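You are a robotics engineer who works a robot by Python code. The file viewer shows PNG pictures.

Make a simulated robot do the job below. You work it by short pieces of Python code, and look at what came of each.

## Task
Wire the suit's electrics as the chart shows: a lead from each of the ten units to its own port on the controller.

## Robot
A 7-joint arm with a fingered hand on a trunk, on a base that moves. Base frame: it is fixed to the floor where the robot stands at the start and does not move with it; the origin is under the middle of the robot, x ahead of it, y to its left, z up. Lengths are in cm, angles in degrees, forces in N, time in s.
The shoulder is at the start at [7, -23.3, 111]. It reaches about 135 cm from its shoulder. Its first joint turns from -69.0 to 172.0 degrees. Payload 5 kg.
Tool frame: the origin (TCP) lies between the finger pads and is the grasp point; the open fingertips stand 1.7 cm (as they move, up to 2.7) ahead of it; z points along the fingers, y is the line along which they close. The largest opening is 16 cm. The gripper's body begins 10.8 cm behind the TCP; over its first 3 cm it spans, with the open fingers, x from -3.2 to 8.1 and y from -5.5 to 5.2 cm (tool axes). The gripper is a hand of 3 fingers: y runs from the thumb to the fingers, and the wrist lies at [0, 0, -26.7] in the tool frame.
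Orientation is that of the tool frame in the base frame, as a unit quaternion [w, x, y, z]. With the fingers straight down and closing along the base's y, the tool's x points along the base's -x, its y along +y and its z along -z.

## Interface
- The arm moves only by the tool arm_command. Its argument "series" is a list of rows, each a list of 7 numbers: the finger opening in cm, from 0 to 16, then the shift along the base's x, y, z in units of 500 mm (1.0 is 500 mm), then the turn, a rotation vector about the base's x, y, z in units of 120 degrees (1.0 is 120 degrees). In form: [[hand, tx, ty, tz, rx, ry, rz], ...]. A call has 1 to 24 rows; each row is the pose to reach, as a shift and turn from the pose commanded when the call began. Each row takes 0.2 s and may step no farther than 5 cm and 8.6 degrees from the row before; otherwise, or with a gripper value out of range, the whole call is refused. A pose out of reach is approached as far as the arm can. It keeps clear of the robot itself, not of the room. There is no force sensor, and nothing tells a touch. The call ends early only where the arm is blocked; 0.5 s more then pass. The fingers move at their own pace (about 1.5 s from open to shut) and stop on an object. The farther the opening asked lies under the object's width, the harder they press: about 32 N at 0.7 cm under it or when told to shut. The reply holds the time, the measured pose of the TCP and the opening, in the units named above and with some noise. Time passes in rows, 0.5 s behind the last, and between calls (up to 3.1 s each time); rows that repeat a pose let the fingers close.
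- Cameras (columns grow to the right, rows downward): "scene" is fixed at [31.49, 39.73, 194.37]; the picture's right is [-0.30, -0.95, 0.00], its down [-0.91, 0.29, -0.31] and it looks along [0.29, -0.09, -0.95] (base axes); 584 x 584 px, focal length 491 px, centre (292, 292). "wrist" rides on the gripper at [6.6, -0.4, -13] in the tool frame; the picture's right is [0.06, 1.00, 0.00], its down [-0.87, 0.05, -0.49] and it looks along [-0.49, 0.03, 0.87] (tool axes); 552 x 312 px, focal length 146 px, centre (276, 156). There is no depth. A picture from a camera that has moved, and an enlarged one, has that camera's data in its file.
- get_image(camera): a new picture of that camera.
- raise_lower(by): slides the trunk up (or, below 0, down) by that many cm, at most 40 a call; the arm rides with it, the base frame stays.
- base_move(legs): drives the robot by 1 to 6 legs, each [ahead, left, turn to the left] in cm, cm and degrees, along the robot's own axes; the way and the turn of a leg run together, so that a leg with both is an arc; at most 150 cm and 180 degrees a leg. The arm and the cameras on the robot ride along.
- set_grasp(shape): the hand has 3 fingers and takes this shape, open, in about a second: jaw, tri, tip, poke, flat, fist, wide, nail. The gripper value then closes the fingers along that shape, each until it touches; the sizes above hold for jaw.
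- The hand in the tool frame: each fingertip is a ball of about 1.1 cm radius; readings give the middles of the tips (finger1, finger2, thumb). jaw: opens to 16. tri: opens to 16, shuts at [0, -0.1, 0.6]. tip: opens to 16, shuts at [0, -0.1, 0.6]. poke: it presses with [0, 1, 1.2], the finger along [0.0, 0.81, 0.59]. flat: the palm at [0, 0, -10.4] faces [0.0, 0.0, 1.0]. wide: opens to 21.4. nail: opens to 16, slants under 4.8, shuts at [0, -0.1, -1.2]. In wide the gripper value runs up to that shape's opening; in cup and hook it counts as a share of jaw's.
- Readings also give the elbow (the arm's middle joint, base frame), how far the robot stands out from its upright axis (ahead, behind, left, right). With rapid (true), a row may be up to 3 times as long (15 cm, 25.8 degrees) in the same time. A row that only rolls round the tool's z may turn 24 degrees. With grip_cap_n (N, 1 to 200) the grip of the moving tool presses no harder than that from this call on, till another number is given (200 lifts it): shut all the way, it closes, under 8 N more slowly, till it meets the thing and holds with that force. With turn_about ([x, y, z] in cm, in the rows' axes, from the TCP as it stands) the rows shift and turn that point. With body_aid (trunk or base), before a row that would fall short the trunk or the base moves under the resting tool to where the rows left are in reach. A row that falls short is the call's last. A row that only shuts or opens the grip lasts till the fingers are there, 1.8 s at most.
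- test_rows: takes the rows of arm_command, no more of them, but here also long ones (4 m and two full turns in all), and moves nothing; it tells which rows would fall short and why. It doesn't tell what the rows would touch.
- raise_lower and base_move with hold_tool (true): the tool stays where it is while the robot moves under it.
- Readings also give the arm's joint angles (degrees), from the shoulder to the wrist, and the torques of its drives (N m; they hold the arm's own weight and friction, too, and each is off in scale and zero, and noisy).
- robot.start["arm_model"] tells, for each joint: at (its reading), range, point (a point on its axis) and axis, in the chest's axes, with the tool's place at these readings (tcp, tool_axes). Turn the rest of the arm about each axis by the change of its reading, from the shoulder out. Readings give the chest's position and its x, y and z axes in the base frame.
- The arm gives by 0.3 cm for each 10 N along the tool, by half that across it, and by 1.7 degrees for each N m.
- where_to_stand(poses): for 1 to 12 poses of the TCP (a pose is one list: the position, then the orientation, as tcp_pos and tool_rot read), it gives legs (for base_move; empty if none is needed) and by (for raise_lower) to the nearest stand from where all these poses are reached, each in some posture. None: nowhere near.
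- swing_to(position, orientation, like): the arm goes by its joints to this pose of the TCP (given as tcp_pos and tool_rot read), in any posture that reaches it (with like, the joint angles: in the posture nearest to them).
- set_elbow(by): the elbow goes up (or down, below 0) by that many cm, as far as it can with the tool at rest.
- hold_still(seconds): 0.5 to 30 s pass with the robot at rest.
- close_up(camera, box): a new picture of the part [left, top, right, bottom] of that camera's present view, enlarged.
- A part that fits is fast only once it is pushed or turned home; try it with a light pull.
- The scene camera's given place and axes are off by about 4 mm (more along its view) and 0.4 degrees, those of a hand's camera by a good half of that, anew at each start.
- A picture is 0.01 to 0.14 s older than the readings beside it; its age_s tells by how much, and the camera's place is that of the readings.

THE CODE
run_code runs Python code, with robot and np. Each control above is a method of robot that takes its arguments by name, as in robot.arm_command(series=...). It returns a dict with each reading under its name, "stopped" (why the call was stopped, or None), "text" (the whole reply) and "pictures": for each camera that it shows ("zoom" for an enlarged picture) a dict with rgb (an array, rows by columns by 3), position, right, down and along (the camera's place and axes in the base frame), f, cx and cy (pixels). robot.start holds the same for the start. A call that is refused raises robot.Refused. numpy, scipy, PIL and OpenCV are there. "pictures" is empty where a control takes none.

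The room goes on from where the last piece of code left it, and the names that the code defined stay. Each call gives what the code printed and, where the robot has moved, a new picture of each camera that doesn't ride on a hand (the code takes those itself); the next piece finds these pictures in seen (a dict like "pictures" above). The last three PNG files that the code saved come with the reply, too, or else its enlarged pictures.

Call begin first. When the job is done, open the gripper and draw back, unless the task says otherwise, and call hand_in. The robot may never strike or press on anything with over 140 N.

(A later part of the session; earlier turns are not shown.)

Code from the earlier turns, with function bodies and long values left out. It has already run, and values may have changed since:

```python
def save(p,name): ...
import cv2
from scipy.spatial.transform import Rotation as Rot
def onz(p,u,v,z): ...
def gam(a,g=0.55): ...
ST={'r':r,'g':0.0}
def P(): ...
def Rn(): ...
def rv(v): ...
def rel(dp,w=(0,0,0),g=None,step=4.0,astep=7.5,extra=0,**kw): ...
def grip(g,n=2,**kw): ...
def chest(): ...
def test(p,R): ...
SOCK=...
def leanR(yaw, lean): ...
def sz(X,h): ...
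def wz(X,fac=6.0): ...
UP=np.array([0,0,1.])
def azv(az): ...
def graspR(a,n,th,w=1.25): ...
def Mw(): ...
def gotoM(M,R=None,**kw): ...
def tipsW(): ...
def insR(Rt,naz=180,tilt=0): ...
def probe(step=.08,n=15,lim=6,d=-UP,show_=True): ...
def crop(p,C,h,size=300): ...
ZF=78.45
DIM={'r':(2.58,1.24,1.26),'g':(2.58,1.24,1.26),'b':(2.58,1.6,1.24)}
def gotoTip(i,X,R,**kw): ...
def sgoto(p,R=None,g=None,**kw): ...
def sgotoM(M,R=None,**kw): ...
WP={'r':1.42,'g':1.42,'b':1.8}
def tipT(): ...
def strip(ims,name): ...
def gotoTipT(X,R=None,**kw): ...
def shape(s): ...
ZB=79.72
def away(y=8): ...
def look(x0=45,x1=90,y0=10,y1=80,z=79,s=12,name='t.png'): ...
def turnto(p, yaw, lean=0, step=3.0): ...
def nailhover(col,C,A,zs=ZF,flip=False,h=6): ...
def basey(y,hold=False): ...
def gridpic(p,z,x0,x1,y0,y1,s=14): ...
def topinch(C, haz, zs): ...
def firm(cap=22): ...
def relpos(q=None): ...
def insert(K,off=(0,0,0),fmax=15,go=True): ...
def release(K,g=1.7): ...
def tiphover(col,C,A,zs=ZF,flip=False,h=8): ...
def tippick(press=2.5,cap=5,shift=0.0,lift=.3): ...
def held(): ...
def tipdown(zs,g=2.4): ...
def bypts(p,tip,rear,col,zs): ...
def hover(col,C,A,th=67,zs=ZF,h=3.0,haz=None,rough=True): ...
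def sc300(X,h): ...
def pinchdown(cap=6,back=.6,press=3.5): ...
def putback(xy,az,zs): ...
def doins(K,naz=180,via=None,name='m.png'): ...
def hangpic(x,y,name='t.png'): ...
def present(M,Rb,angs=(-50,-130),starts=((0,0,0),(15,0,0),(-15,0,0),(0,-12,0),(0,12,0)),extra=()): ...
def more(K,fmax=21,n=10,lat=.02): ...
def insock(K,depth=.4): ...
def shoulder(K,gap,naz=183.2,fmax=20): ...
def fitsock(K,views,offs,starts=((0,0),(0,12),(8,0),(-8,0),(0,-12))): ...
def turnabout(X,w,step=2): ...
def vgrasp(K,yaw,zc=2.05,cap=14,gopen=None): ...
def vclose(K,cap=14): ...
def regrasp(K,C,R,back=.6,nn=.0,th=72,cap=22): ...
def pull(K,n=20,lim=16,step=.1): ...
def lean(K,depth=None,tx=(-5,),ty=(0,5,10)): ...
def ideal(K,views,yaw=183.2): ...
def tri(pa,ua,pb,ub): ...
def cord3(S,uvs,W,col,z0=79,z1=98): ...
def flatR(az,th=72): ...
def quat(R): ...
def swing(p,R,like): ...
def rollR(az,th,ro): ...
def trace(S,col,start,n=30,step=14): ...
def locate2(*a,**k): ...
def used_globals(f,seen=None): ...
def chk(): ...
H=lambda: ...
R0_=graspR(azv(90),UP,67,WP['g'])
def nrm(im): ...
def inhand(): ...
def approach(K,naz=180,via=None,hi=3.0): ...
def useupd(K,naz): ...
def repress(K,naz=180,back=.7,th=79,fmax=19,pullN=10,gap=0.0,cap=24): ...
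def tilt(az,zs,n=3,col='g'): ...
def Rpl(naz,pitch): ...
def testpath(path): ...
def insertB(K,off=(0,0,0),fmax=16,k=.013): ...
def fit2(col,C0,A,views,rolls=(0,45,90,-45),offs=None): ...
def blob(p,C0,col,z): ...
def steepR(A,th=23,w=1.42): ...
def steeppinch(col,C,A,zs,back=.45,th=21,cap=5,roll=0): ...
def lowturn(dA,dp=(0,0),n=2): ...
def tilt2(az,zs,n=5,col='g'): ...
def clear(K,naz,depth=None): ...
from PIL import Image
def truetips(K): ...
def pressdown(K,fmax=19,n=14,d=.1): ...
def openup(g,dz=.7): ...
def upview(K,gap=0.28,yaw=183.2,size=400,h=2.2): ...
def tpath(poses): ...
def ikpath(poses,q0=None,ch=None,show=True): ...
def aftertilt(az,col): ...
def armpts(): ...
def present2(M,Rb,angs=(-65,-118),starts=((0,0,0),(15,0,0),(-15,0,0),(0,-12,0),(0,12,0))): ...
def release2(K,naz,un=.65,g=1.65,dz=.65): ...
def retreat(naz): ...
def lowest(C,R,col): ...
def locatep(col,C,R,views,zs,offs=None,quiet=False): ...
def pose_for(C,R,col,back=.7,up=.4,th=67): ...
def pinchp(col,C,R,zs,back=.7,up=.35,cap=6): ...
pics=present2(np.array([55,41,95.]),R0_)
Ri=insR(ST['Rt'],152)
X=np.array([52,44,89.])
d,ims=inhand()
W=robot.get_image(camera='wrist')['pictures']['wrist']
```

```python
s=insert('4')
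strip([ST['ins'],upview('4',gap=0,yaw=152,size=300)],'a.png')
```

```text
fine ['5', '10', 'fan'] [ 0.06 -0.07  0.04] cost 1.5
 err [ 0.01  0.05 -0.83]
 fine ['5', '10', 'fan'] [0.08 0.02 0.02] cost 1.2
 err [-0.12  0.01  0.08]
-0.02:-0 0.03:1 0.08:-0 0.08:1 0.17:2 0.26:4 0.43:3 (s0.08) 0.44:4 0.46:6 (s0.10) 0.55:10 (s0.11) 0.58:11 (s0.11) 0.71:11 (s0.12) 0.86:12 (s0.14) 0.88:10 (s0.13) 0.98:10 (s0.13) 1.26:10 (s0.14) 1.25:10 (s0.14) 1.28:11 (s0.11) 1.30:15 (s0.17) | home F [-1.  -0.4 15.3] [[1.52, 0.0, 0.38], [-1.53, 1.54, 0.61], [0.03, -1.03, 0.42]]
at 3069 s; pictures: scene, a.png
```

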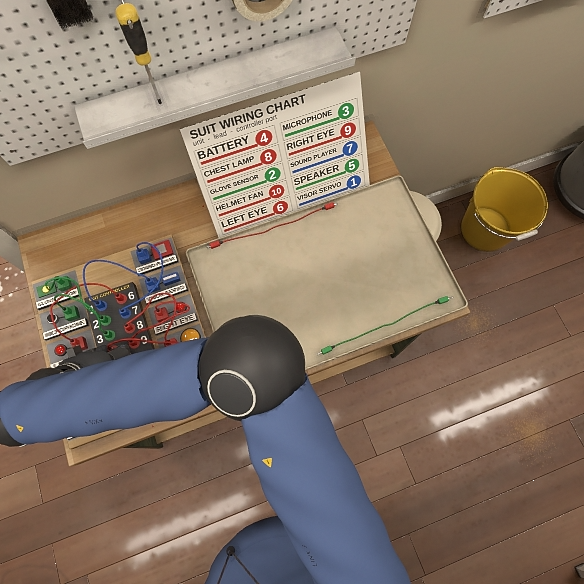

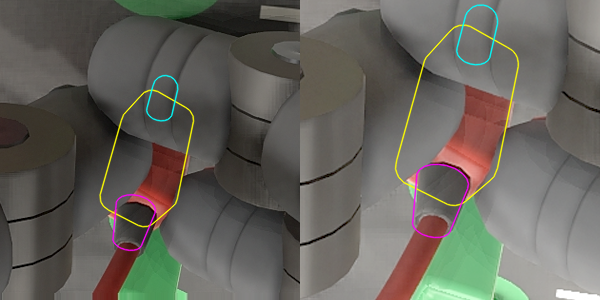

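```python
ims=release2('4',152);strip(ims,'a.png')
retreat(160)
sgoto([50,60,100],leanR(180,20));sgoto([52,45,97],leanR(180,15),g=8);w=wz([58,49,80],3.5);W1=w
sgoto([56,22,102],leanR(180,20),g=3)
s=sz(np.array([58,55,81.]),14);S1=s
save(s,'b.png');strip([gam(w['rgb'],.75)],'c.png')
```

```text
unloaded [0.3 0.8 3.1] open [-0.3 -0.1  0.8]
seat 4 gap -0.04 +- 0.03 xy [ 0.   -0.02] tilt [-0.1  0.2]
at 3079 s; pictures: scene, a.png, b.png, c.png
```

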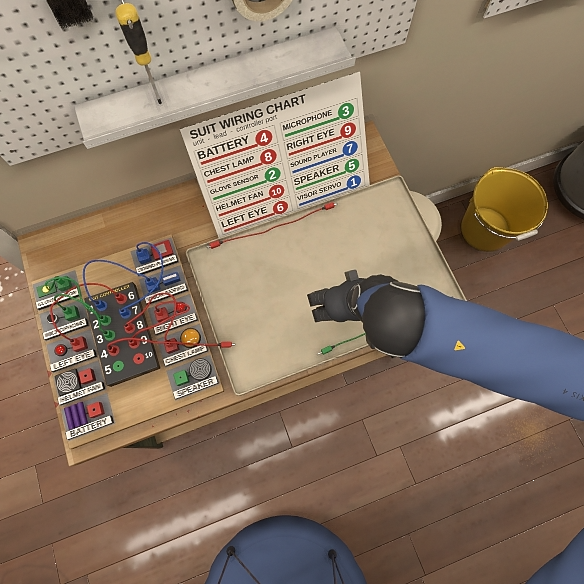

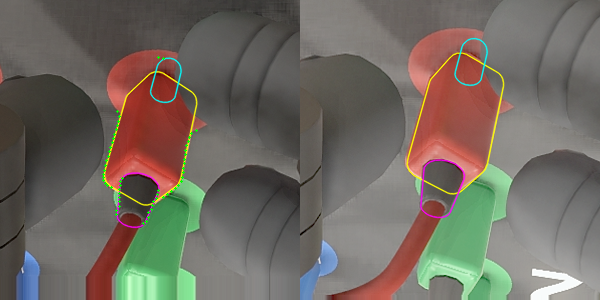

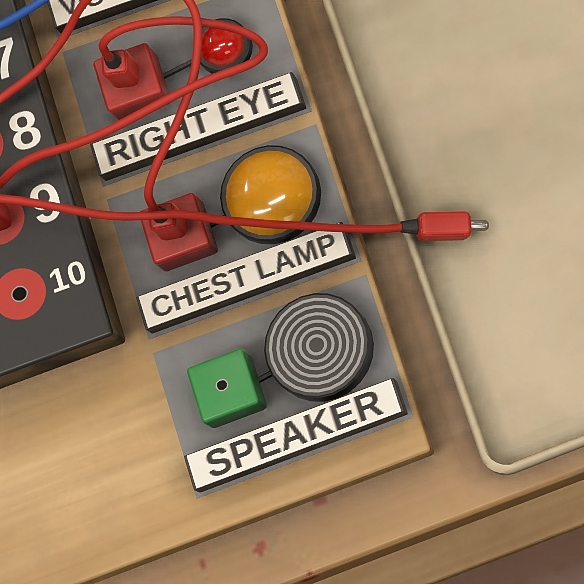

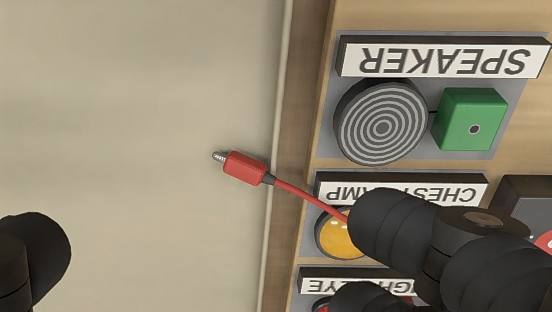

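```python
C0=onz(S1,445,226,79.5);print(C0)
R=rv([0,0,252])@rv([0,18,0])
C,R=locatep('r',C0,R,[W1,S1],ZF,offs=[.02,.05]);CYa,RYa=C,R
c,Cc=chest();A=Rot.from_matrix(R).as_euler('ZYX',degrees=True)[0]%360
for by in (56,70,80):
    print('base',by);ch=(np.array([c[0],by,c[2]]),Cc)
    ikpath([(C+[0,0,.6],graspR(azv(A),UP,t,1.42)) for t in (21,35,47)],q0=[120,10,-130,95,-65,35,-20],ch=ch)
print('S2 tilt');
for by in (50,62):
    ch=(np.array([c[0],by,c[2]]),Cc)
    ikpath([(np.array([53,68,80.8]),graspR(azv(78),UP,t,1.42)) for t in (21,45,67)],q0=[95,33,-98,99,-63,8,134],ch=ch)
strip([ST['loc']],'a.png')
```

```text
[58.96 47.25 79.5 ]
plug [59.1  47.31 79.41] az,pitch,roll [-102.    19.1    0.1] sd [0.03 0.02 0.03 1.13 0.81 0.33]
base 56
[ 122.    6. -136.   97.  -69.   32.  -25.] e 0.000 elbow [ 41.  30. 138.] wrist [ 63.  56. 106.]
[ 120.   -6. -141.   90.  -77.   37.  -30.] e 0.000 elbow [ 42.  41. 137.] wrist [ 64.  62. 103.]
[ 120.  -10. -143.   91.  -80.   37.  -29.] e 0.120 elbow [ 41.  45. 136.] wrist [ 62.  64. 101.]
base 70
[ 124.   16. -142.  102.  -68.   27.  -32.] e 0.000 elbow [ 39.  34. 140.] wrist [ 63.  56. 106.]
[ 121.    7. -143.   97.  -78.   28.  -34.] e 0.000 elbow [ 42.  42. 137.] wrist [ 64.  62. 103.]
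[ 121.    4. -143.   99.  -80.   26.  -31.] e 0.155 elbow [ 42.  45. 137.] wrist [ 61.  64. 101.]
base 80
[ 124.   25. -143.  102.  -72.   22.  -41.] e 0.000 elbow [ 36.  35. 138.] wrist [ 63.  56. 106.]
[ 121.   18. -143.  100.  -80.   20.  -39.] e 0.033 elbow [ 40.  42. 137.] wrist [ 63.  61. 103.]
[ 121.   15. -143.  103.  -80.   17.  -35.] e 0.216 elbow [ 41.  44. 137.] wrist [ 61.  64. 102.]
S2 tilt
[ 89.  17. -84. 109. -76.  -6. 168.] e 0.000 elbow [ 47.  14. 111.] wrist [ 50.  59. 106.]
[ 77.  30. -78. 118. -54. -15. 156.] e 0.000 elbow [ 41.   2. 100.] wrist [ 48.  50. 101.]
[ 61.  39. -74. 121. -30. -13. 137.] e 0.000 elbow [33. -5. 90.] wrist [46. 44. 92.]
[ 97.  30. -94. 117. -67.  -1. 165.] e 0.000 elbow [ 42.  14. 117.] wrist [ 50.  59. 106.]
[ 85.  44. -89. 123. -45.  -6. 152.] e 0.000 elbow [ 35.   2. 107.] wrist [ 48.  50. 101.]
[ 70.  52. -86. 124. -20.  -2. 137.] e 0.000 elbow [27. -3. 99.] wrist [46. 44. 92.]
at 3079 s; pictures: a.png
```

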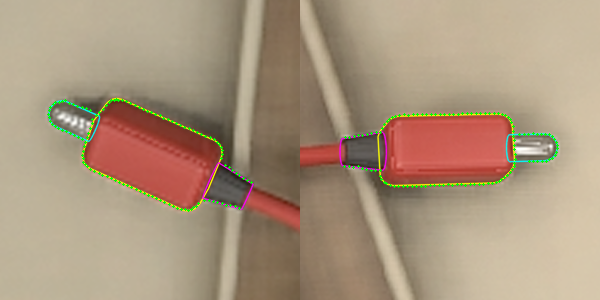

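```python
def steepdown(col,C,R,zs,haz,th=21,back=.3):
    Rs=graspR(azv(haz),UP,th,WP[col]);ims=[]
    for h,g in ((4.5,2.6),(1.0,2.2)):
        M=C-back*R[:,0];M=np.r_[M[:2],zs+1.5]
        if h>2: sgotoM(M+[0,0,h+5],Rs,g=g);gotoM(M+[0,0,h],Rs,step=2)
        else: rel((M+[0,0,h]-tipsW()[1:].mean(0)),g=g,step=.7)
        C2,R2=locatep(col,C,R,[wz(M,6)],zs);ims.append(ST['loc'])
        if np.linalg.norm(C2-C)>.5: raise RuntimeError('moved')
        C,R=C2,R2
    M=C-back*R[:,0];rel((M-tipsW()[1:].mean(0))*[.9,.9,0]+[0,0,-.3],g=DIM[col][1]+.35,step=.3,extra=1)
    o=probe(.08,14,2.5,show_=False);print(o[-3:],tipsW().round(2).tolist());ims.append(H());return C,R,ims
grip(2.6,1);sgotoM(CYa+[-3,-8,16],leanR(215,0))
C,R,ims=steepdown('r',CYa,RYa,ZF,266)
print(((tipsW()-C)@R).round(2).tolist(),ST['r']['joint angles']);strip(ims,'a.png')
```

```text
plug [58.93 47.25 79.4 ] az,pitch,roll [-101.7   16.8    4.6] sd [0.01 0.01 0.04 1.45 1.46 0.49]
plug [58.96 47.36 79.44] az,pitch,roll [-103.    20.8    2.9] sd [0.01 0.01 0.04 1.32 1.33 0.53]
[(80.09, 0.2), (80.09, 0.1), (79.93, 4.3)] [[58.06, 44.81, 80.86], [56.94, 47.49, 79.88], [61.15, 47.53, 79.85]]
[[2.01, -0.18, 2.3], [0.15, -1.97, 0.63], [-0.76, 2.11, 0.03]] [122.7, 5.5, -135.1, 99.6, -68.2, 28.2, -30.2]
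at 3092 s; pictures: scene, a.png
```

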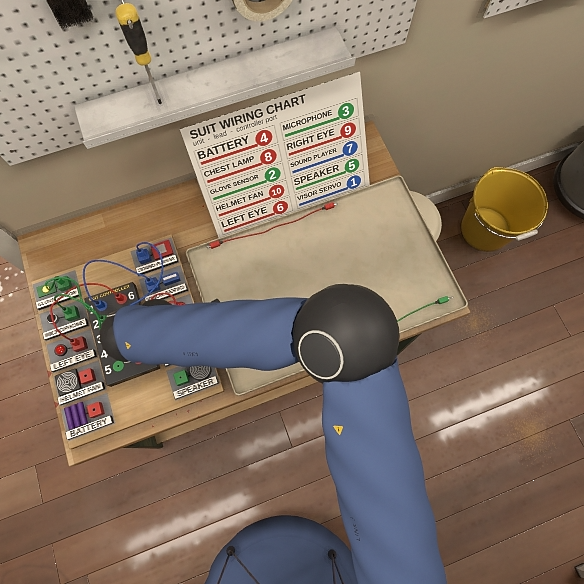

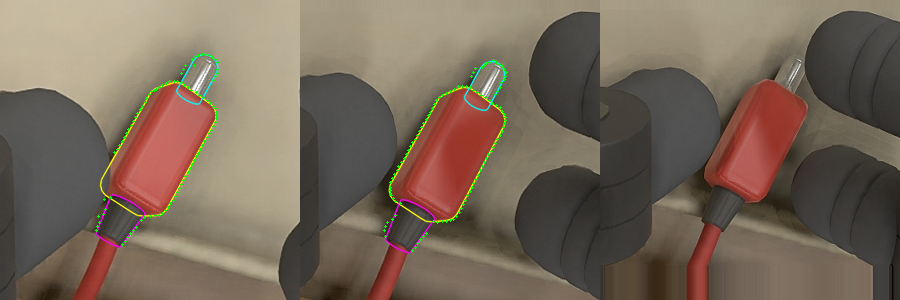

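```python
rel([0,0,.1]);grip(0,5,grip_cap_n=5);a=H();print(ST['r']['fingertips'])
rel([0,0.3,1.5],step=.5);grip(0,3,grip_cap_n=9);b=H();print(ST['r']['fingertips'])
rel([-1,1.5,3],step=.8);c=H()
strip([a,b,c],'a.png')
```

```text
[[1.43, 0.81, 0.54], [-1.49, 1.45, 0.74], [-0.02, -1.32, 0.41]]
[[1.5, 0.81, 0.56], [-1.49, 1.45, 0.74], [-0.02, -1.45, 0.47]]
at 3098 s; pictures: scene, a.png
```

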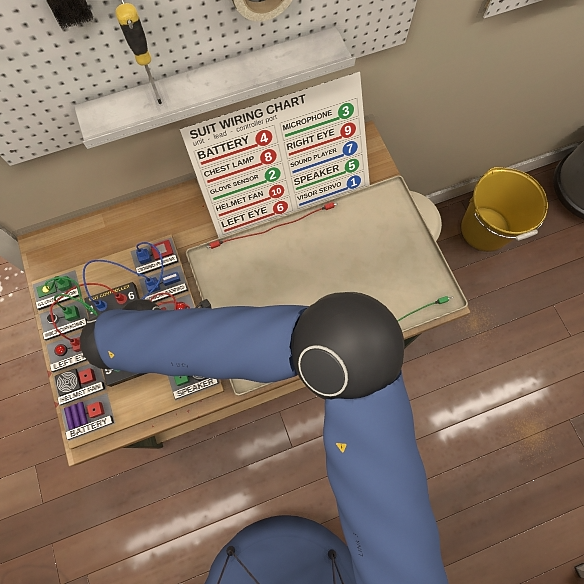

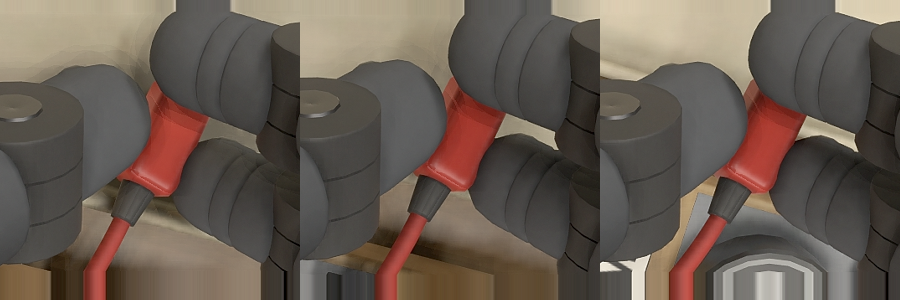

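```python
def carry(M,az,th=21,step=1.5):
    R=graspR(azv(az),UP,th,1.42);sgotoM(np.array(M,float),R,step=step,astep=5);return H()
ims=[carry([53,54,86.5],250)];basey(62,hold=True)
ims.append(carry([51.5,62,86],200));ims.append(carry([51.5,66,85],150));ims.append(carry([52,68,83],100))
print(ST['r']['joint angles'],ST['r']['fingertips'])
strip(ims,'a.png');strip([gam(crop(wz(Mw(),1.8),Mw(),10,500)['rgb'],.75),crop(sz(Mw()+[4,0,2],13),Mw()+[4,0,2],12,500)['rgb']],'b.png')
```

```text
[104.4, 29.7, -100.4, 115.4, -60.7, 11.1, 144.7] [[1.5, 0.81, 0.56], [-1.49, 1.46, 0.68], [-0.02, -1.45, 0.47]]
at 3109 s; pictures: scene, a.png, b.png
```

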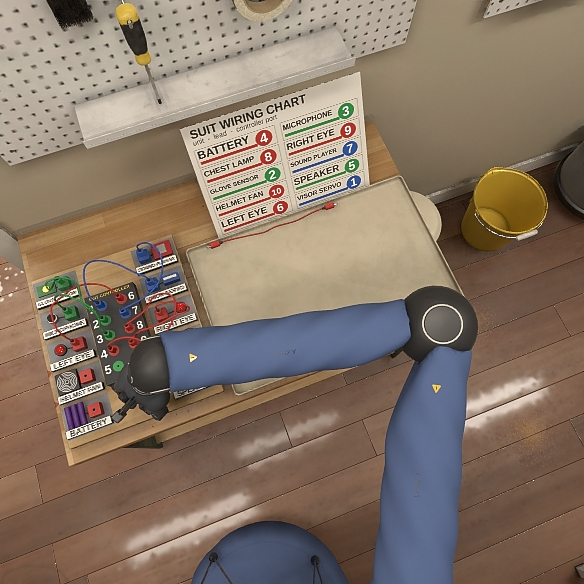

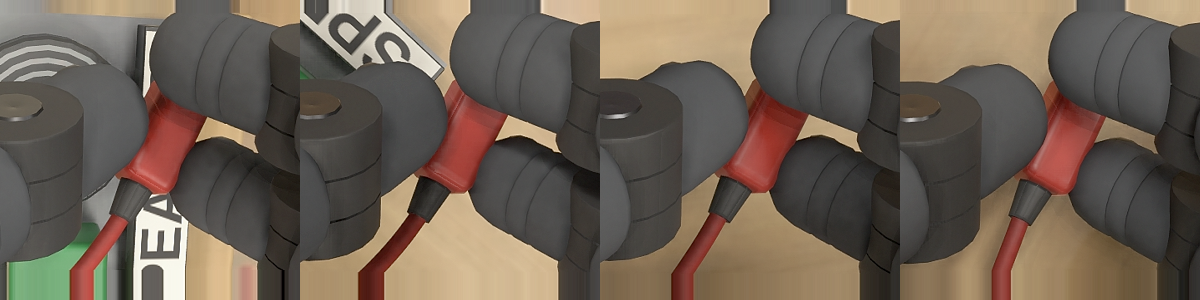

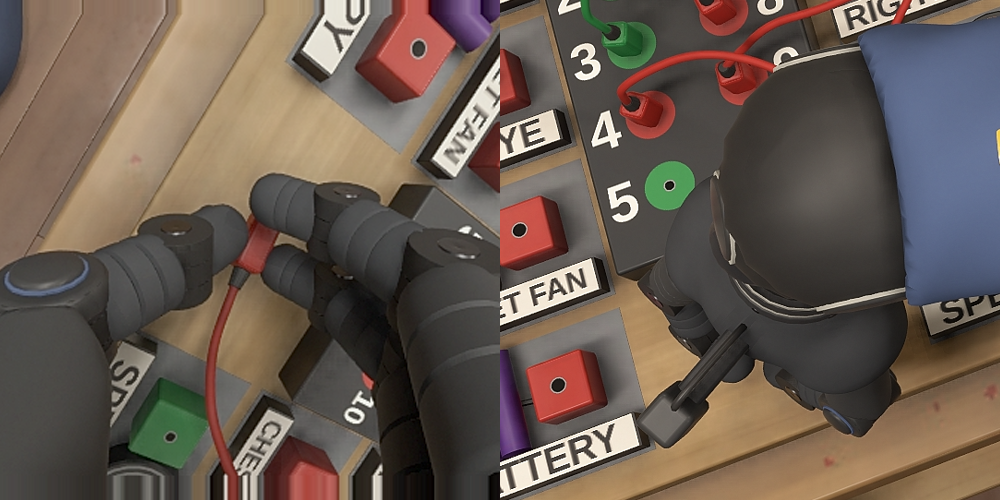

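```python
a=carry([52,68,82.2],84,th=40)
rel([0,0,ZB+1.75-Mw()[2]],step=.4);o=probe(.08,12,2.0,show_=False);print(o[-2:],tipsW()[1:,2]-ZB);grip(0,3,grip_cap_n=4);b=H()
ims=tilt2(78,ZB,n=3,col='r')
print(ST['r']['joint angles'],armpts()[3:].round(0).tolist())
strip([b]+ims,'a.png');strip([gam(crop(wz(Mw(),1.8),Mw(),10,500)['rgb'],.75),crop(sz(Mw()+[4,-3,2],13),Mw()+[4,-3,2],12,500)['rgb']],'b.png')
```

```text
[(81.33, 0.0), (81.28, 3.2)] [1.53 1.72]
every row is in reach
fingertips at the last pose, as now bent (base frame): [[5
0 [(81.27, 2.9)] [1.54 1.7 ] [[-1.49, 1.46, 0.68], [-0.04, -1.3, 0.41]]
1 [(81.19, 2.0)] [1.45 1.5 ] [[-1.49, 1.46, 0.68], [-0.13, -1.39, 0.45]]
2 [(81.05, 1.6), (80.91, 3.7)] [1.08 1.23] [[-1.49, 1.41, 0.84], [-0.13, -1.39, 0.45]]
[75.5, 52.7, -93.7, 125.3, -15.3, -3.8, 137.9] [[28.0, -3.0, 102.0], [43.0, 36.0, 96.0], [45.0, 44.0, 92.0], [46.0, 49.0, 90.0]]
at 3123 s; pictures: scene, a.png, b.png
```

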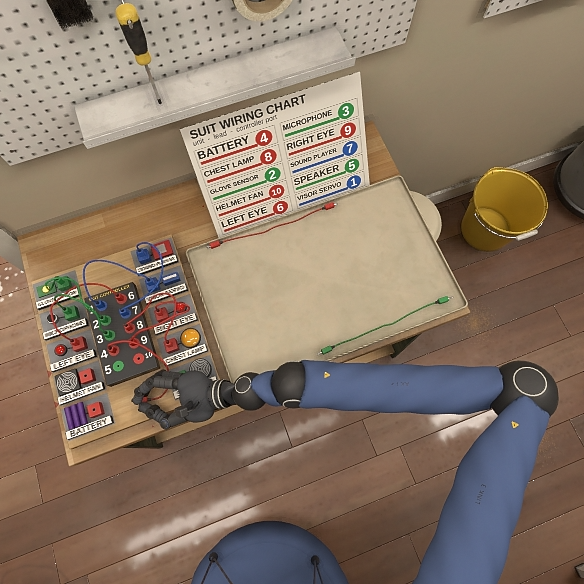

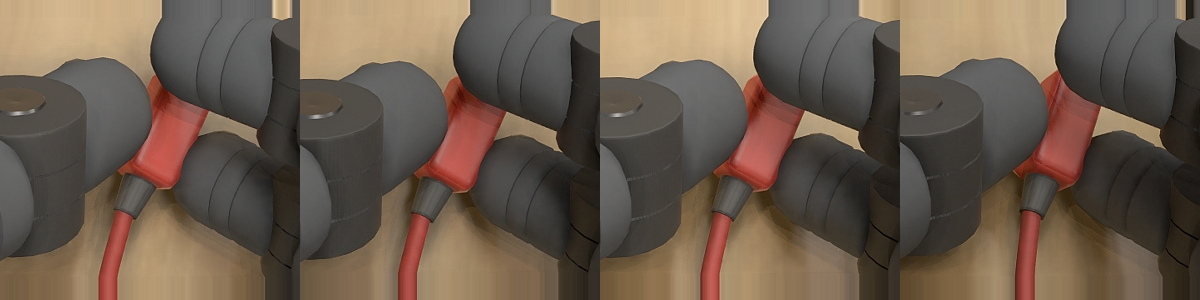

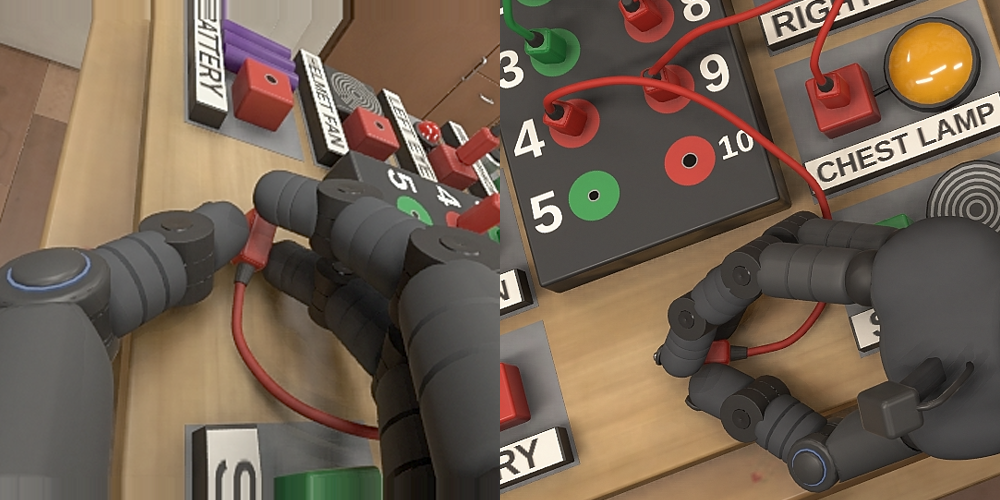

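```python
o=probe(.06,3,2.5,show_=False);print(o,tipsW()[1:,2]-ZB)
mid=tipsW()[1:].mean(0);C0=mid+.35*azv(78)-.4*UP;R=rv([0,0,78])@rv([0,-8,0])
w=wz(C0,6);s=sz(C0,6)
C,R=locatep('r',C0,R,[w,s],ZB,offs=[.005,.08]);print(((tipsW()-C)@R).round(2).tolist())
strip([ST['loc']],'a.png')
```

```text
[(80.9, 2.2), (80.87, 4.3)] [1.06 1.33]
plug [52.29 68.83 80.64] az,pitch,roll [ 76.6 -15.8   2.4] sd [0.02 0.04 0.04 3.81 2.71 0.63]
[[0.62, 0.44, 2.36], [-0.73, -1.58, 0.42], [-0.72, 1.68, 0.56]]
at 3124 s; pictures: scene, a.png
```

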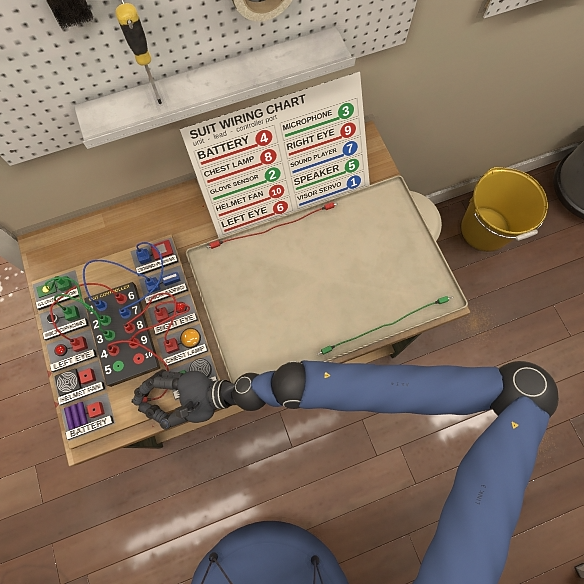

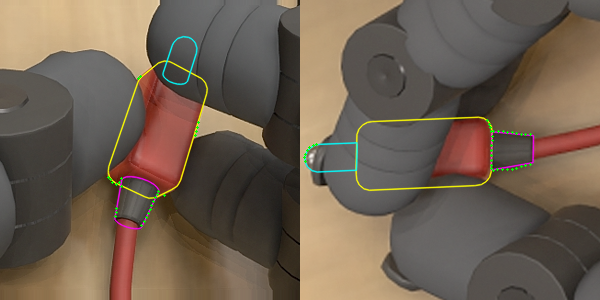

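```python
ST['Ct']=Rn().T@(C-P());ST['Rt']=Rn().T@R;ST['col']='r'
grip(0,3,grip_cap_n=6);firm();a=H();rel([0,-1,7],step=2);b=H()
pics=present2(np.array([53,64,95.]),R0_)
strip([a,b]+pics,'a.png');print(ST['r']['joint angles'])
look(44,66,70,92,z=82.1,s=26,name='b.png')
```

```text
held [[1.47, 0.37, 0.4], [-1.5, 1.44, 0.7], [-0.04, -1.21, 0.44]]
 arm z [105.6 101.5 100.1  99.2]
 arm z [97.8 88.3 89.8 90.8]
tip [0.67 0.89 3.01] moved [ 0.11  0.19 -0.23] axis [0.58 0.28 0.77] turn [-2. -2. -1.] offs [-0.04  0.04  0.02 -0.04  0.    0.  ] sd [0.04 0.03 0.04 3.46 0.45 0.73] 
 in plug frame (a,b,n): G [0.37 1.1  2.12] F [-0.61 -1.43  0.19] T [-0.7   1.6   0.43]
[77.5, 60.5, -90.9, 132.6, -3.2, -7.5, 75.1]
at 3138 s; pictures: scene, a.png, b.png
```

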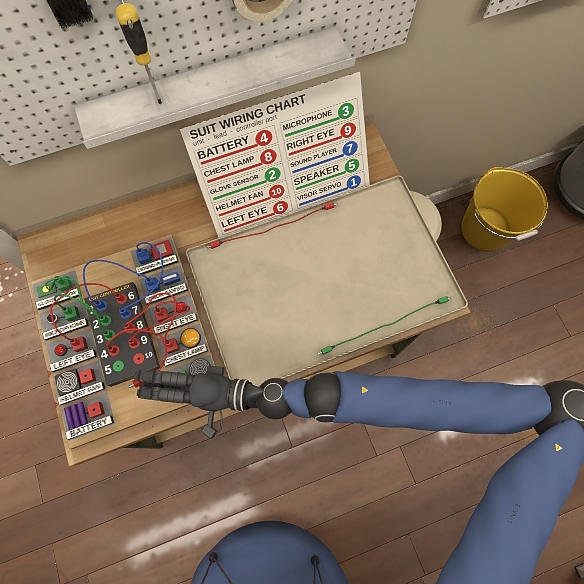

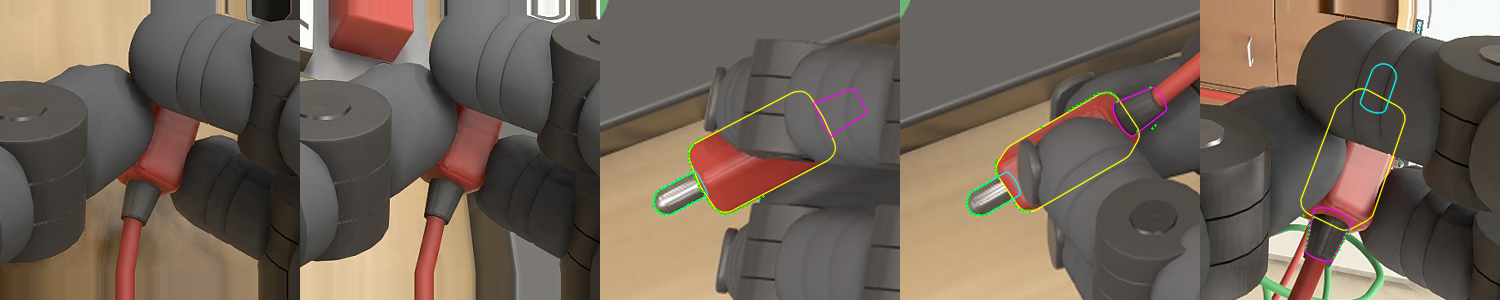

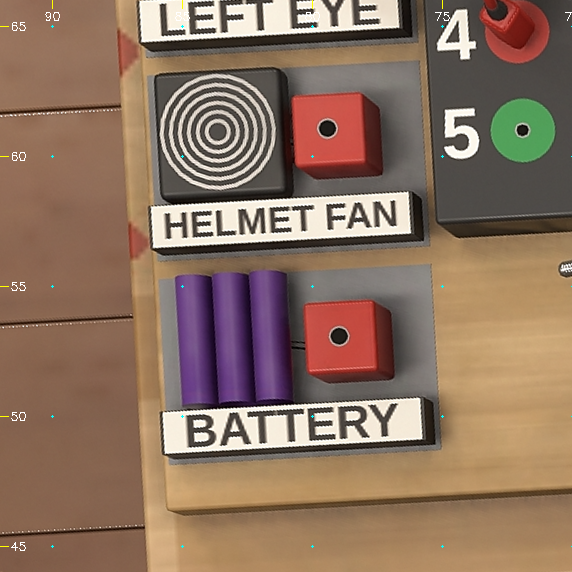

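```python
Ri=insR(ST['Rt'],165);X=np.array([52,72,91.])
print(test(X-Ri@tipT(),Ri)[:200]);print(test(SOCK['bat']-Ri@tipT(),Ri)[:200])
gotoTipT(X,Ri,step=2,astep=6);print(ST['r']['joint angles']);basey(72,hold=True);print(ST['r']['joint angles'],ST['r']['stopped'])
ims=approach('bat',165);print(ST['r']['joint angles'])
W=robot.get_image(camera='wrist')['pictures']['wrist']
strip([gam(cv2.resize(W['rgb'],None,fx=2,fy=2,interpolation=cv2.INTER_CUBIC),.75)],'b.png');strip(ims,'a.png')
```

```text
every row is in reach
fingertips at the last pose, as now bent (base frame): [[49.5, 71.5, 92.9], [52.0, 73.4, 93.9], [51.0, 70.6, 93.9]]
every row is in reach
fingertips at the last pose, as now bent (base frame): [[50.6, 78.5, 84.0], [53.1, 80.4, 85.0], [52.1, 77.5, 85.0]]
[135.3, -4.2, -116.7, 124.3, -71.5, -4.6, 110.8]
[136.2, 4.5, -120.6, 131.7, -69.9, -9.3, 108.1] None
in-hand change [ 1.6 -0.9 -2. ] tip [ 0.01 -0.07  0.03]
[128.8, -5.2, -122.4, 124.4, -70.1, -12.9, 112.1]
at 3147 s; pictures: scene, b.png, a.png
```

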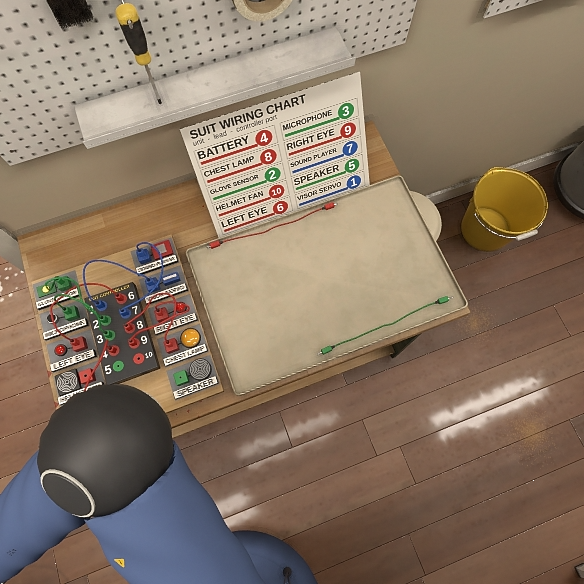

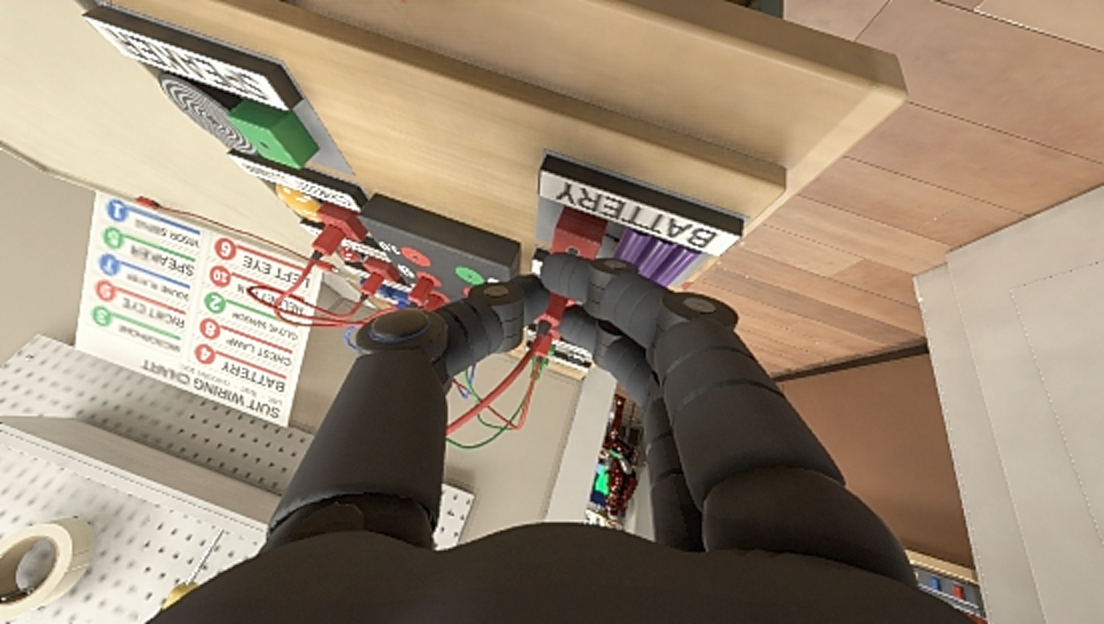

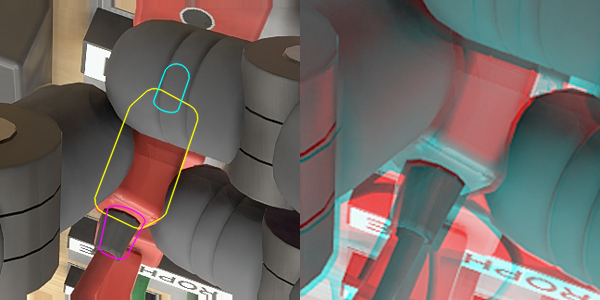

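```python
s=insert('bat')
strip([ST['ins'],upview('bat',gap=0,yaw=165,size=300)],'a.png')
```

```text
fine ['10', 'spk'] [-0.02  0.03  0.03] cost 0.4
 err [-0.16  0.   -0.8 ]
 fine ['10', 'spk'] [ 0.04 -0.04  0.06] cost 1.2
 err [-0.01 -0.04 -0.15]
-0.10:-2 -0.12:-1 0.17:-2 0.17:-0 0.29:1 (s0.02) 0.29:2 0.46:5 (s0.03) 0.54:2 0.55:5 (s0.05) 0.59:5 0.71:6 (s0.06) 0.73:6 0.83:10 (s0.10) 1.08:9 1.12:9 (s0.09) 1.17:8 1.21:12 (s0.11) 1.26:14 (s0.15) 1.26:16 (s0.15) | home F [ 1.  -0.8 15.8] [[1.56, -0.04, 0.16], [-1.42, 1.18, 0.59], [-0.04, -1.13, 0.38]]
at 3158 s; pictures: scene, a.png
```

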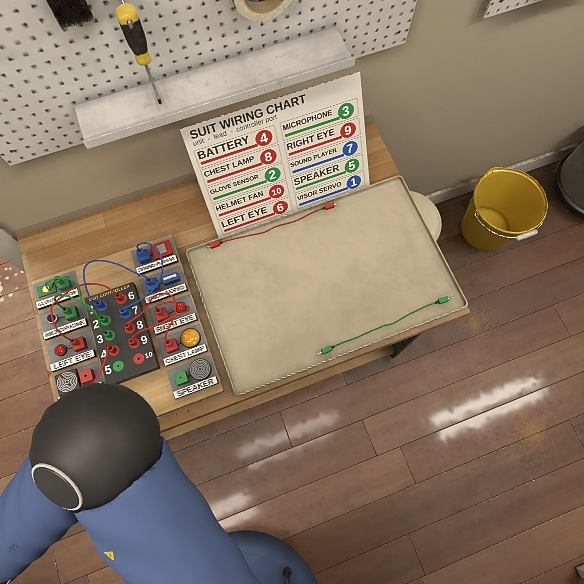

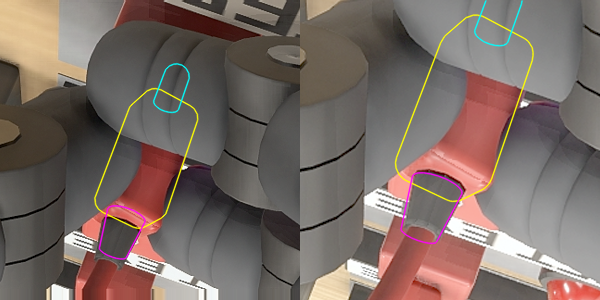

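```python
ims=release2('bat',165,dz=.8);strip(ims,'a.png')
n=azv(170);rel(n*1.5+UP*1.2,step=.7);rel(n*3+UP*3,step=1);rel(n*2+UP*5,g=3,step=2)
sgoto([46,66,100],leanR(180,20));W1=wz([58,75,88],1.7)
sgoto([52,45,102],leanR(180,15));basey(50);sgoto([58,15,102],leanR(180,20))
S1=sz(np.array([60,74,85.]),16);save(S1,'b.png');strip([gam(W1['rgb'],.75)],'c.png')
```

```text
unloaded [ 2.1 -1.2  1.3] open [ 1.6 -0.5 -1.3]
seat bat gap 0.40 +- 0.07 xy [-0.   -0.02] tilt [0.  0.6]
at 3170 s; pictures: scene, a.png, b.png, c.png
```

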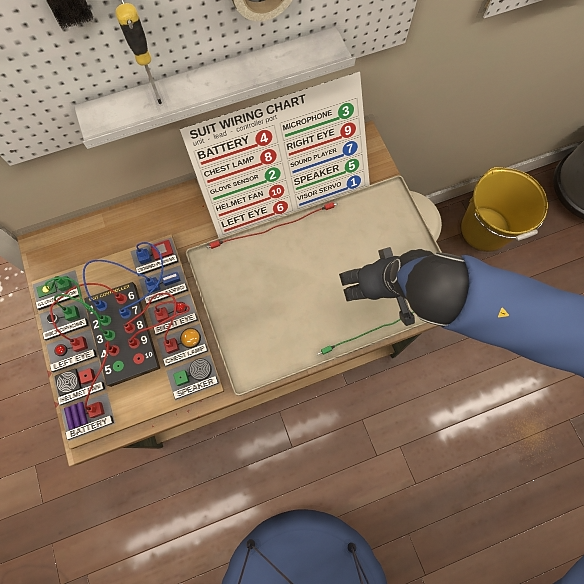

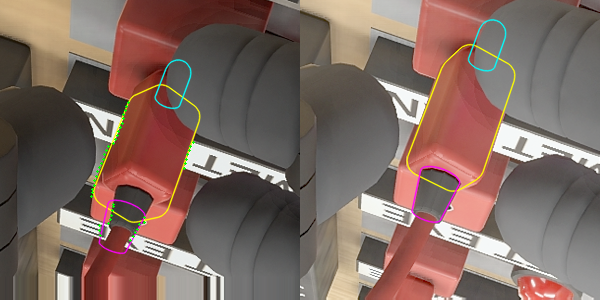

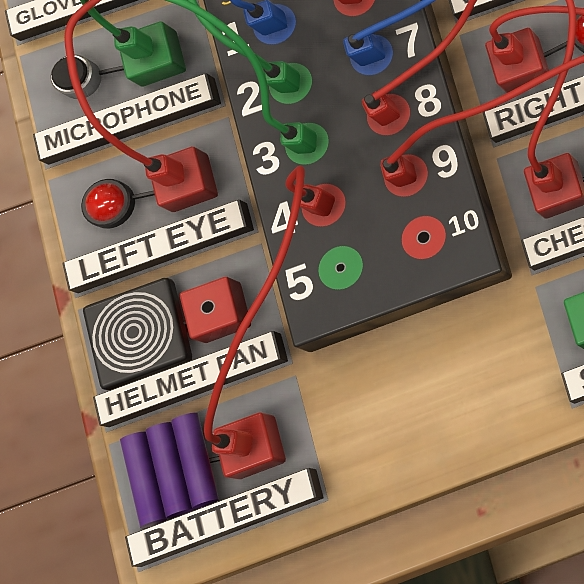

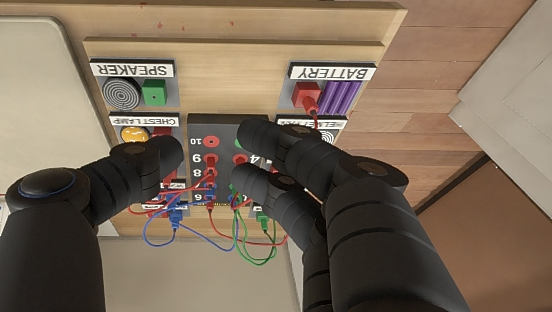

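```python
C,A=locate2('r',[84.5,43.2,79.1],95);CX4,AX4=C,A
C2,A2=locate2('r',[86,12,79.1],275);CY4,AY4=C2,A2
look(76,96,4,54,z=78.7,s=18,name='b.png')
sgoto([76,42,92],leanR(180,20),g=9);w=wz(CX4,3.5);W1=w
Image.fromarray(gridpic(w,79.7,80,92,36,52,s=40)).save('a.png');strip([gam(w['rgb'],.8)],'c.png')
```

```text
plug r [84.76 43.28 79.09] az 93.2 roll 1 err 0.021
plug r [86.28 12.12 79.1 ] az -86.8 roll 1 err 0.031
at 3172 s; pictures: scene, b.png, a.png, c.png
```

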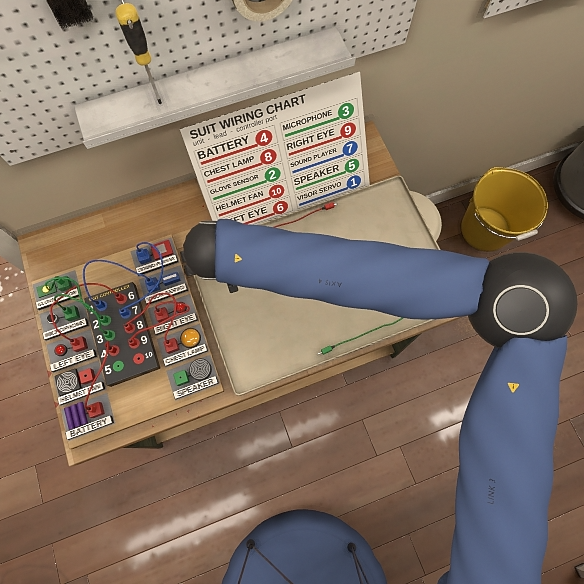

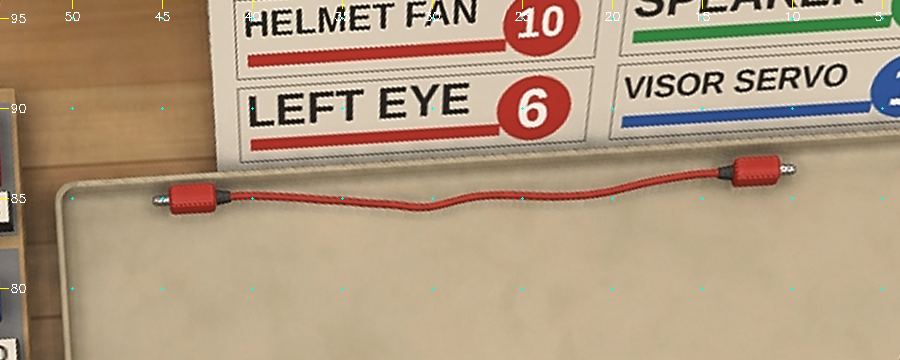

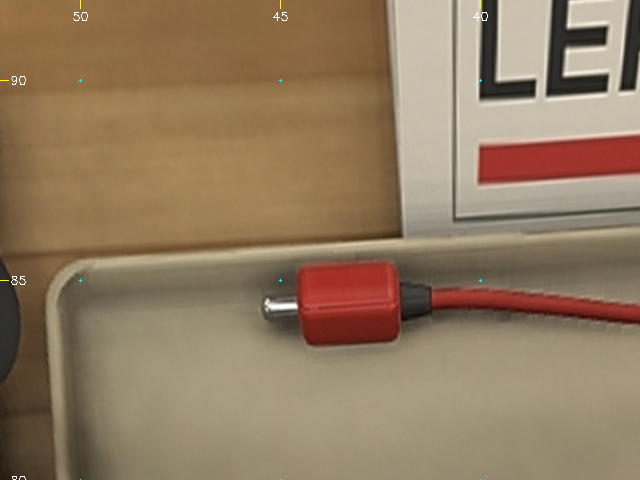

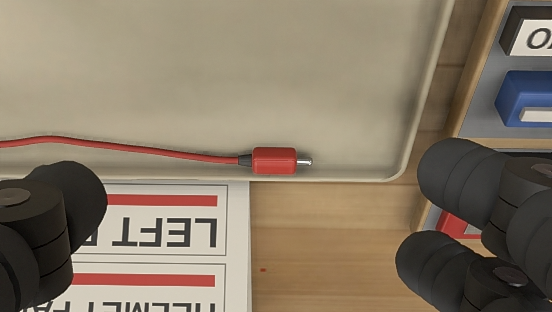

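```python
grip(.8,1);Rk=rv([-5,0,0])@leanR(183,-3)
print(Rk.round(2),(np.array(ST['r']['fingertips'])@Rk.T).round(2))
gotoM([80,31,90],leanR(183,10),step=2);w=wz([84,31,78.7],3)
im1=gridpic(w,78.68,81,89,24,38,s=50);im2=gridpic(w,79.7,81,89,24,38,s=50)
Image.fromarray(np.vstack([im1,im2])).save('a.png');print(ST['r']['joint angles'],test(np.array([85.3,30.5,79.9])-Rk@np.array(ST['r']['fingertips'][1]),Rk)[:200])
```

```text
[[-1.   -0.05 -0.05]
 [-0.05  0.99 -0.09]
 [ 0.06 -0.09 -0.99]] [[-1.59  1.15 -0.73]
 [ 1.45  1.36 -0.87]
 [ 0.12 -1.42 -0.24]]
[119.2, 25.5, -124.5, 84.1, -65.3, 19.3, 54.7] every row is in reach
fingertips at the last pose, as now bent (base frame): [[82.2, 30.3, 80.2], [85.2, 30.4, 80.0], [83.9, 27.4, 80.4]]
at 3176 s; pictures: scene, a.png
```

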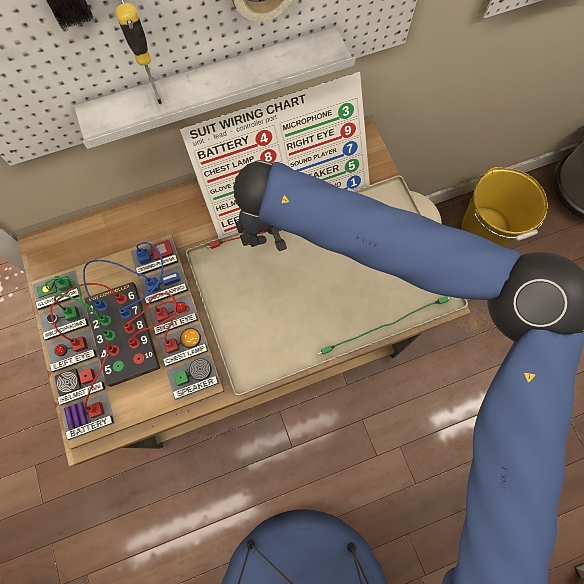

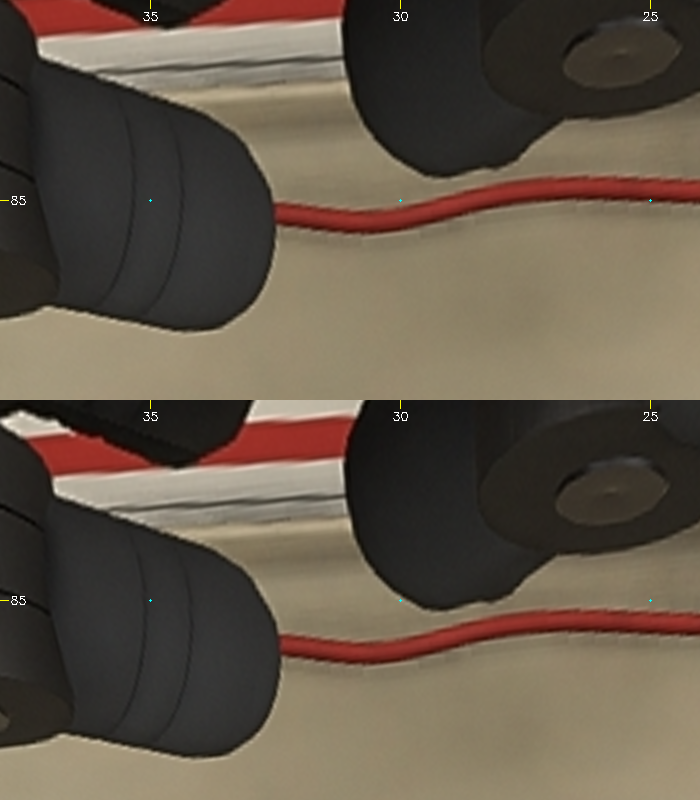

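```python
gotoTip(1,[85.15,30.9,84],Rk,step=2);gotoTip(1,[85.15,30.9,80.7],Rk,step=.8);print(tipsW().round(2).tolist())
o=probe(.1,12,2.5,show_=False);print(o[-3:],tipsW().round(2).tolist());a=gam(crop(wz(Mw(),4),Mw(),5,300)['rgb'],.7)
assert tipsW()[1,2]<80.2
rel([0,0,.12]);rel([-5,.3,0],step=.7);b=gam(crop(wz(Mw(),2),Mw(),9,300)['rgb'],.7)
strip([a,b],'a.png');W=robot.get_image(camera='wrist')['pictures']['wrist']
strip([gam(cv2.resize(W['rgb'],None,fx=2,fy=2,interpolation=cv2.INTER_CUBIC),.75)],'b.png')
```

```text
[[82.12, 30.94, 81.04], [85.09, 31.09, 80.8], [83.67, 27.95, 81.28]]
[(80.18, 0.9), (79.99, 0.9), (79.96, 3.9)] [[82.24, 30.76, 79.98], [85.21, 30.91, 79.74], [83.79, 27.77, 80.22]]
at 3187 s; pictures: scene, a.png, b.png
```

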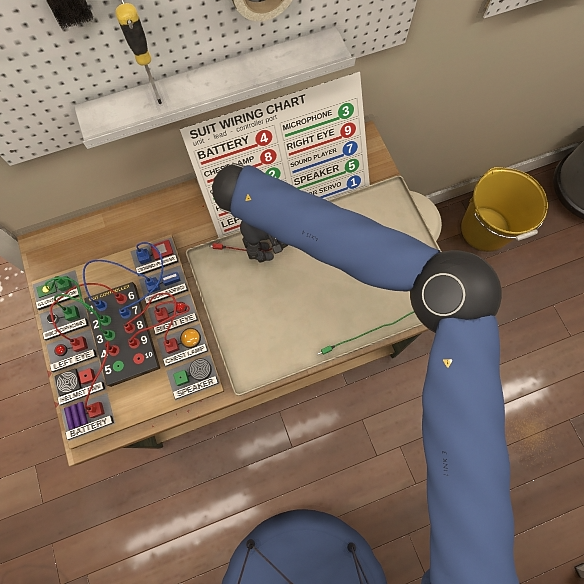

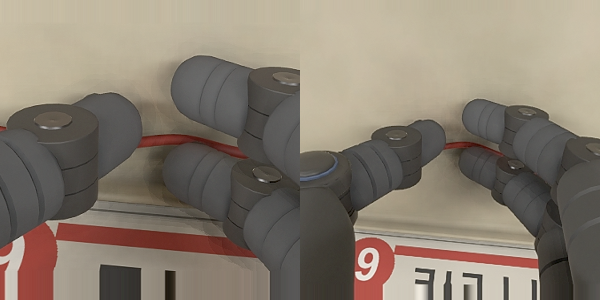

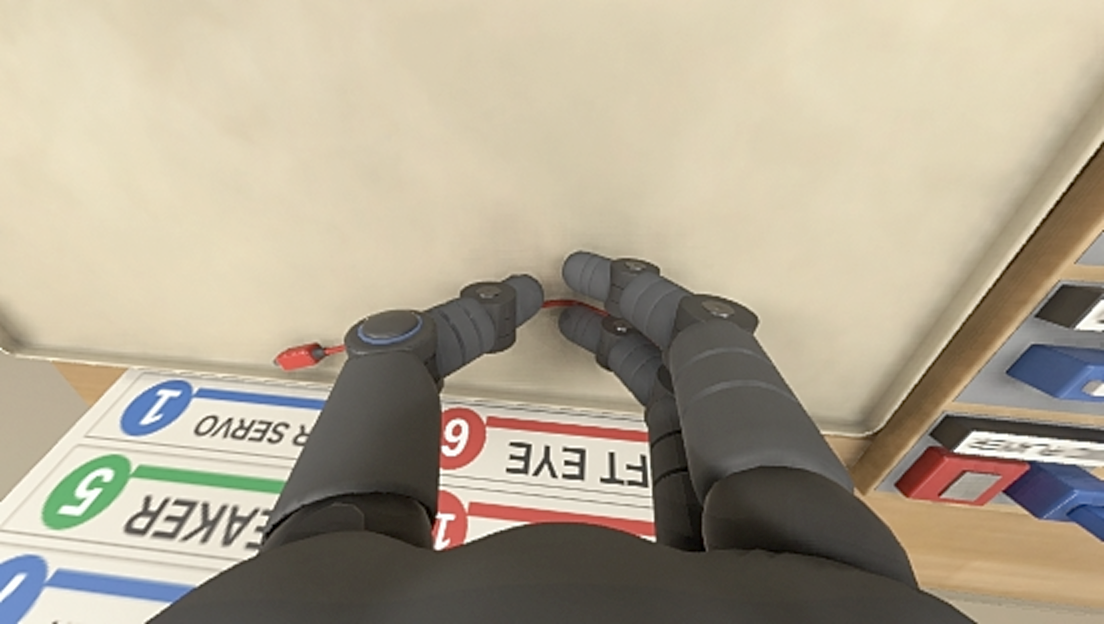

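```python
rel([-4,3.5,0],step=.8);o=probe(.06,5,2,show_=False);rel([0,0,.12]);rel([-5,3,0],step=.8)
print(tipsW().round(2).tolist());a=gam(crop(wz(Mw(),2),Mw(),9,400)['rgb'],.7)
b=crop(sz(np.array([76,34,79.]),20),np.array([76,34,79.]),18,400)['rgb']
strip([a,b],'a.png')
```

```text
[[68.26, 37.54, 80.09], [71.18, 37.75, 79.82], [69.81, 34.56, 80.35]]
at 3194 s; pictures: scene, a.png
```

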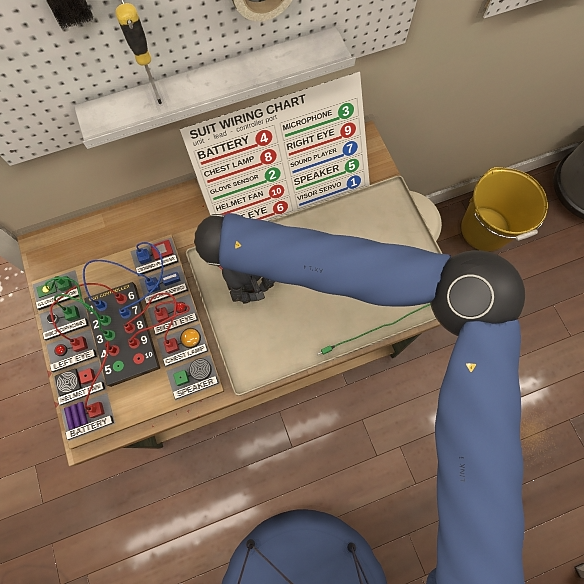

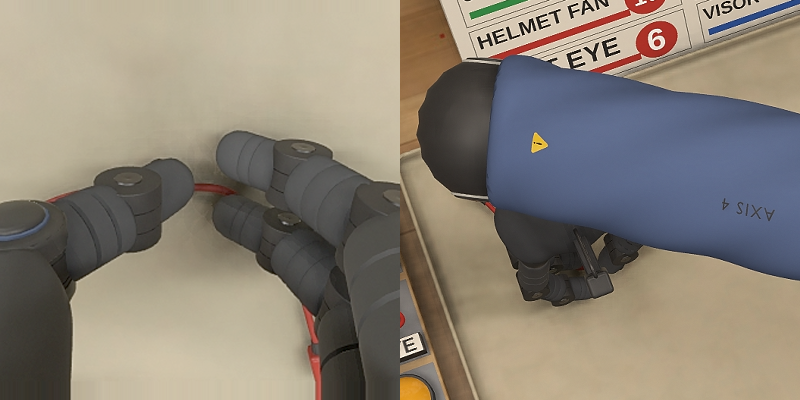

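```python
rel([.6,0,0]);rel([0,0,8],step=1.5);sgoto([56,5,102],leanR(180,20),g=3)
look(56,90,8,52,z=79,s=20,name='a.png')
```

```text
at 3198 s; pictures: scene, a.png
```

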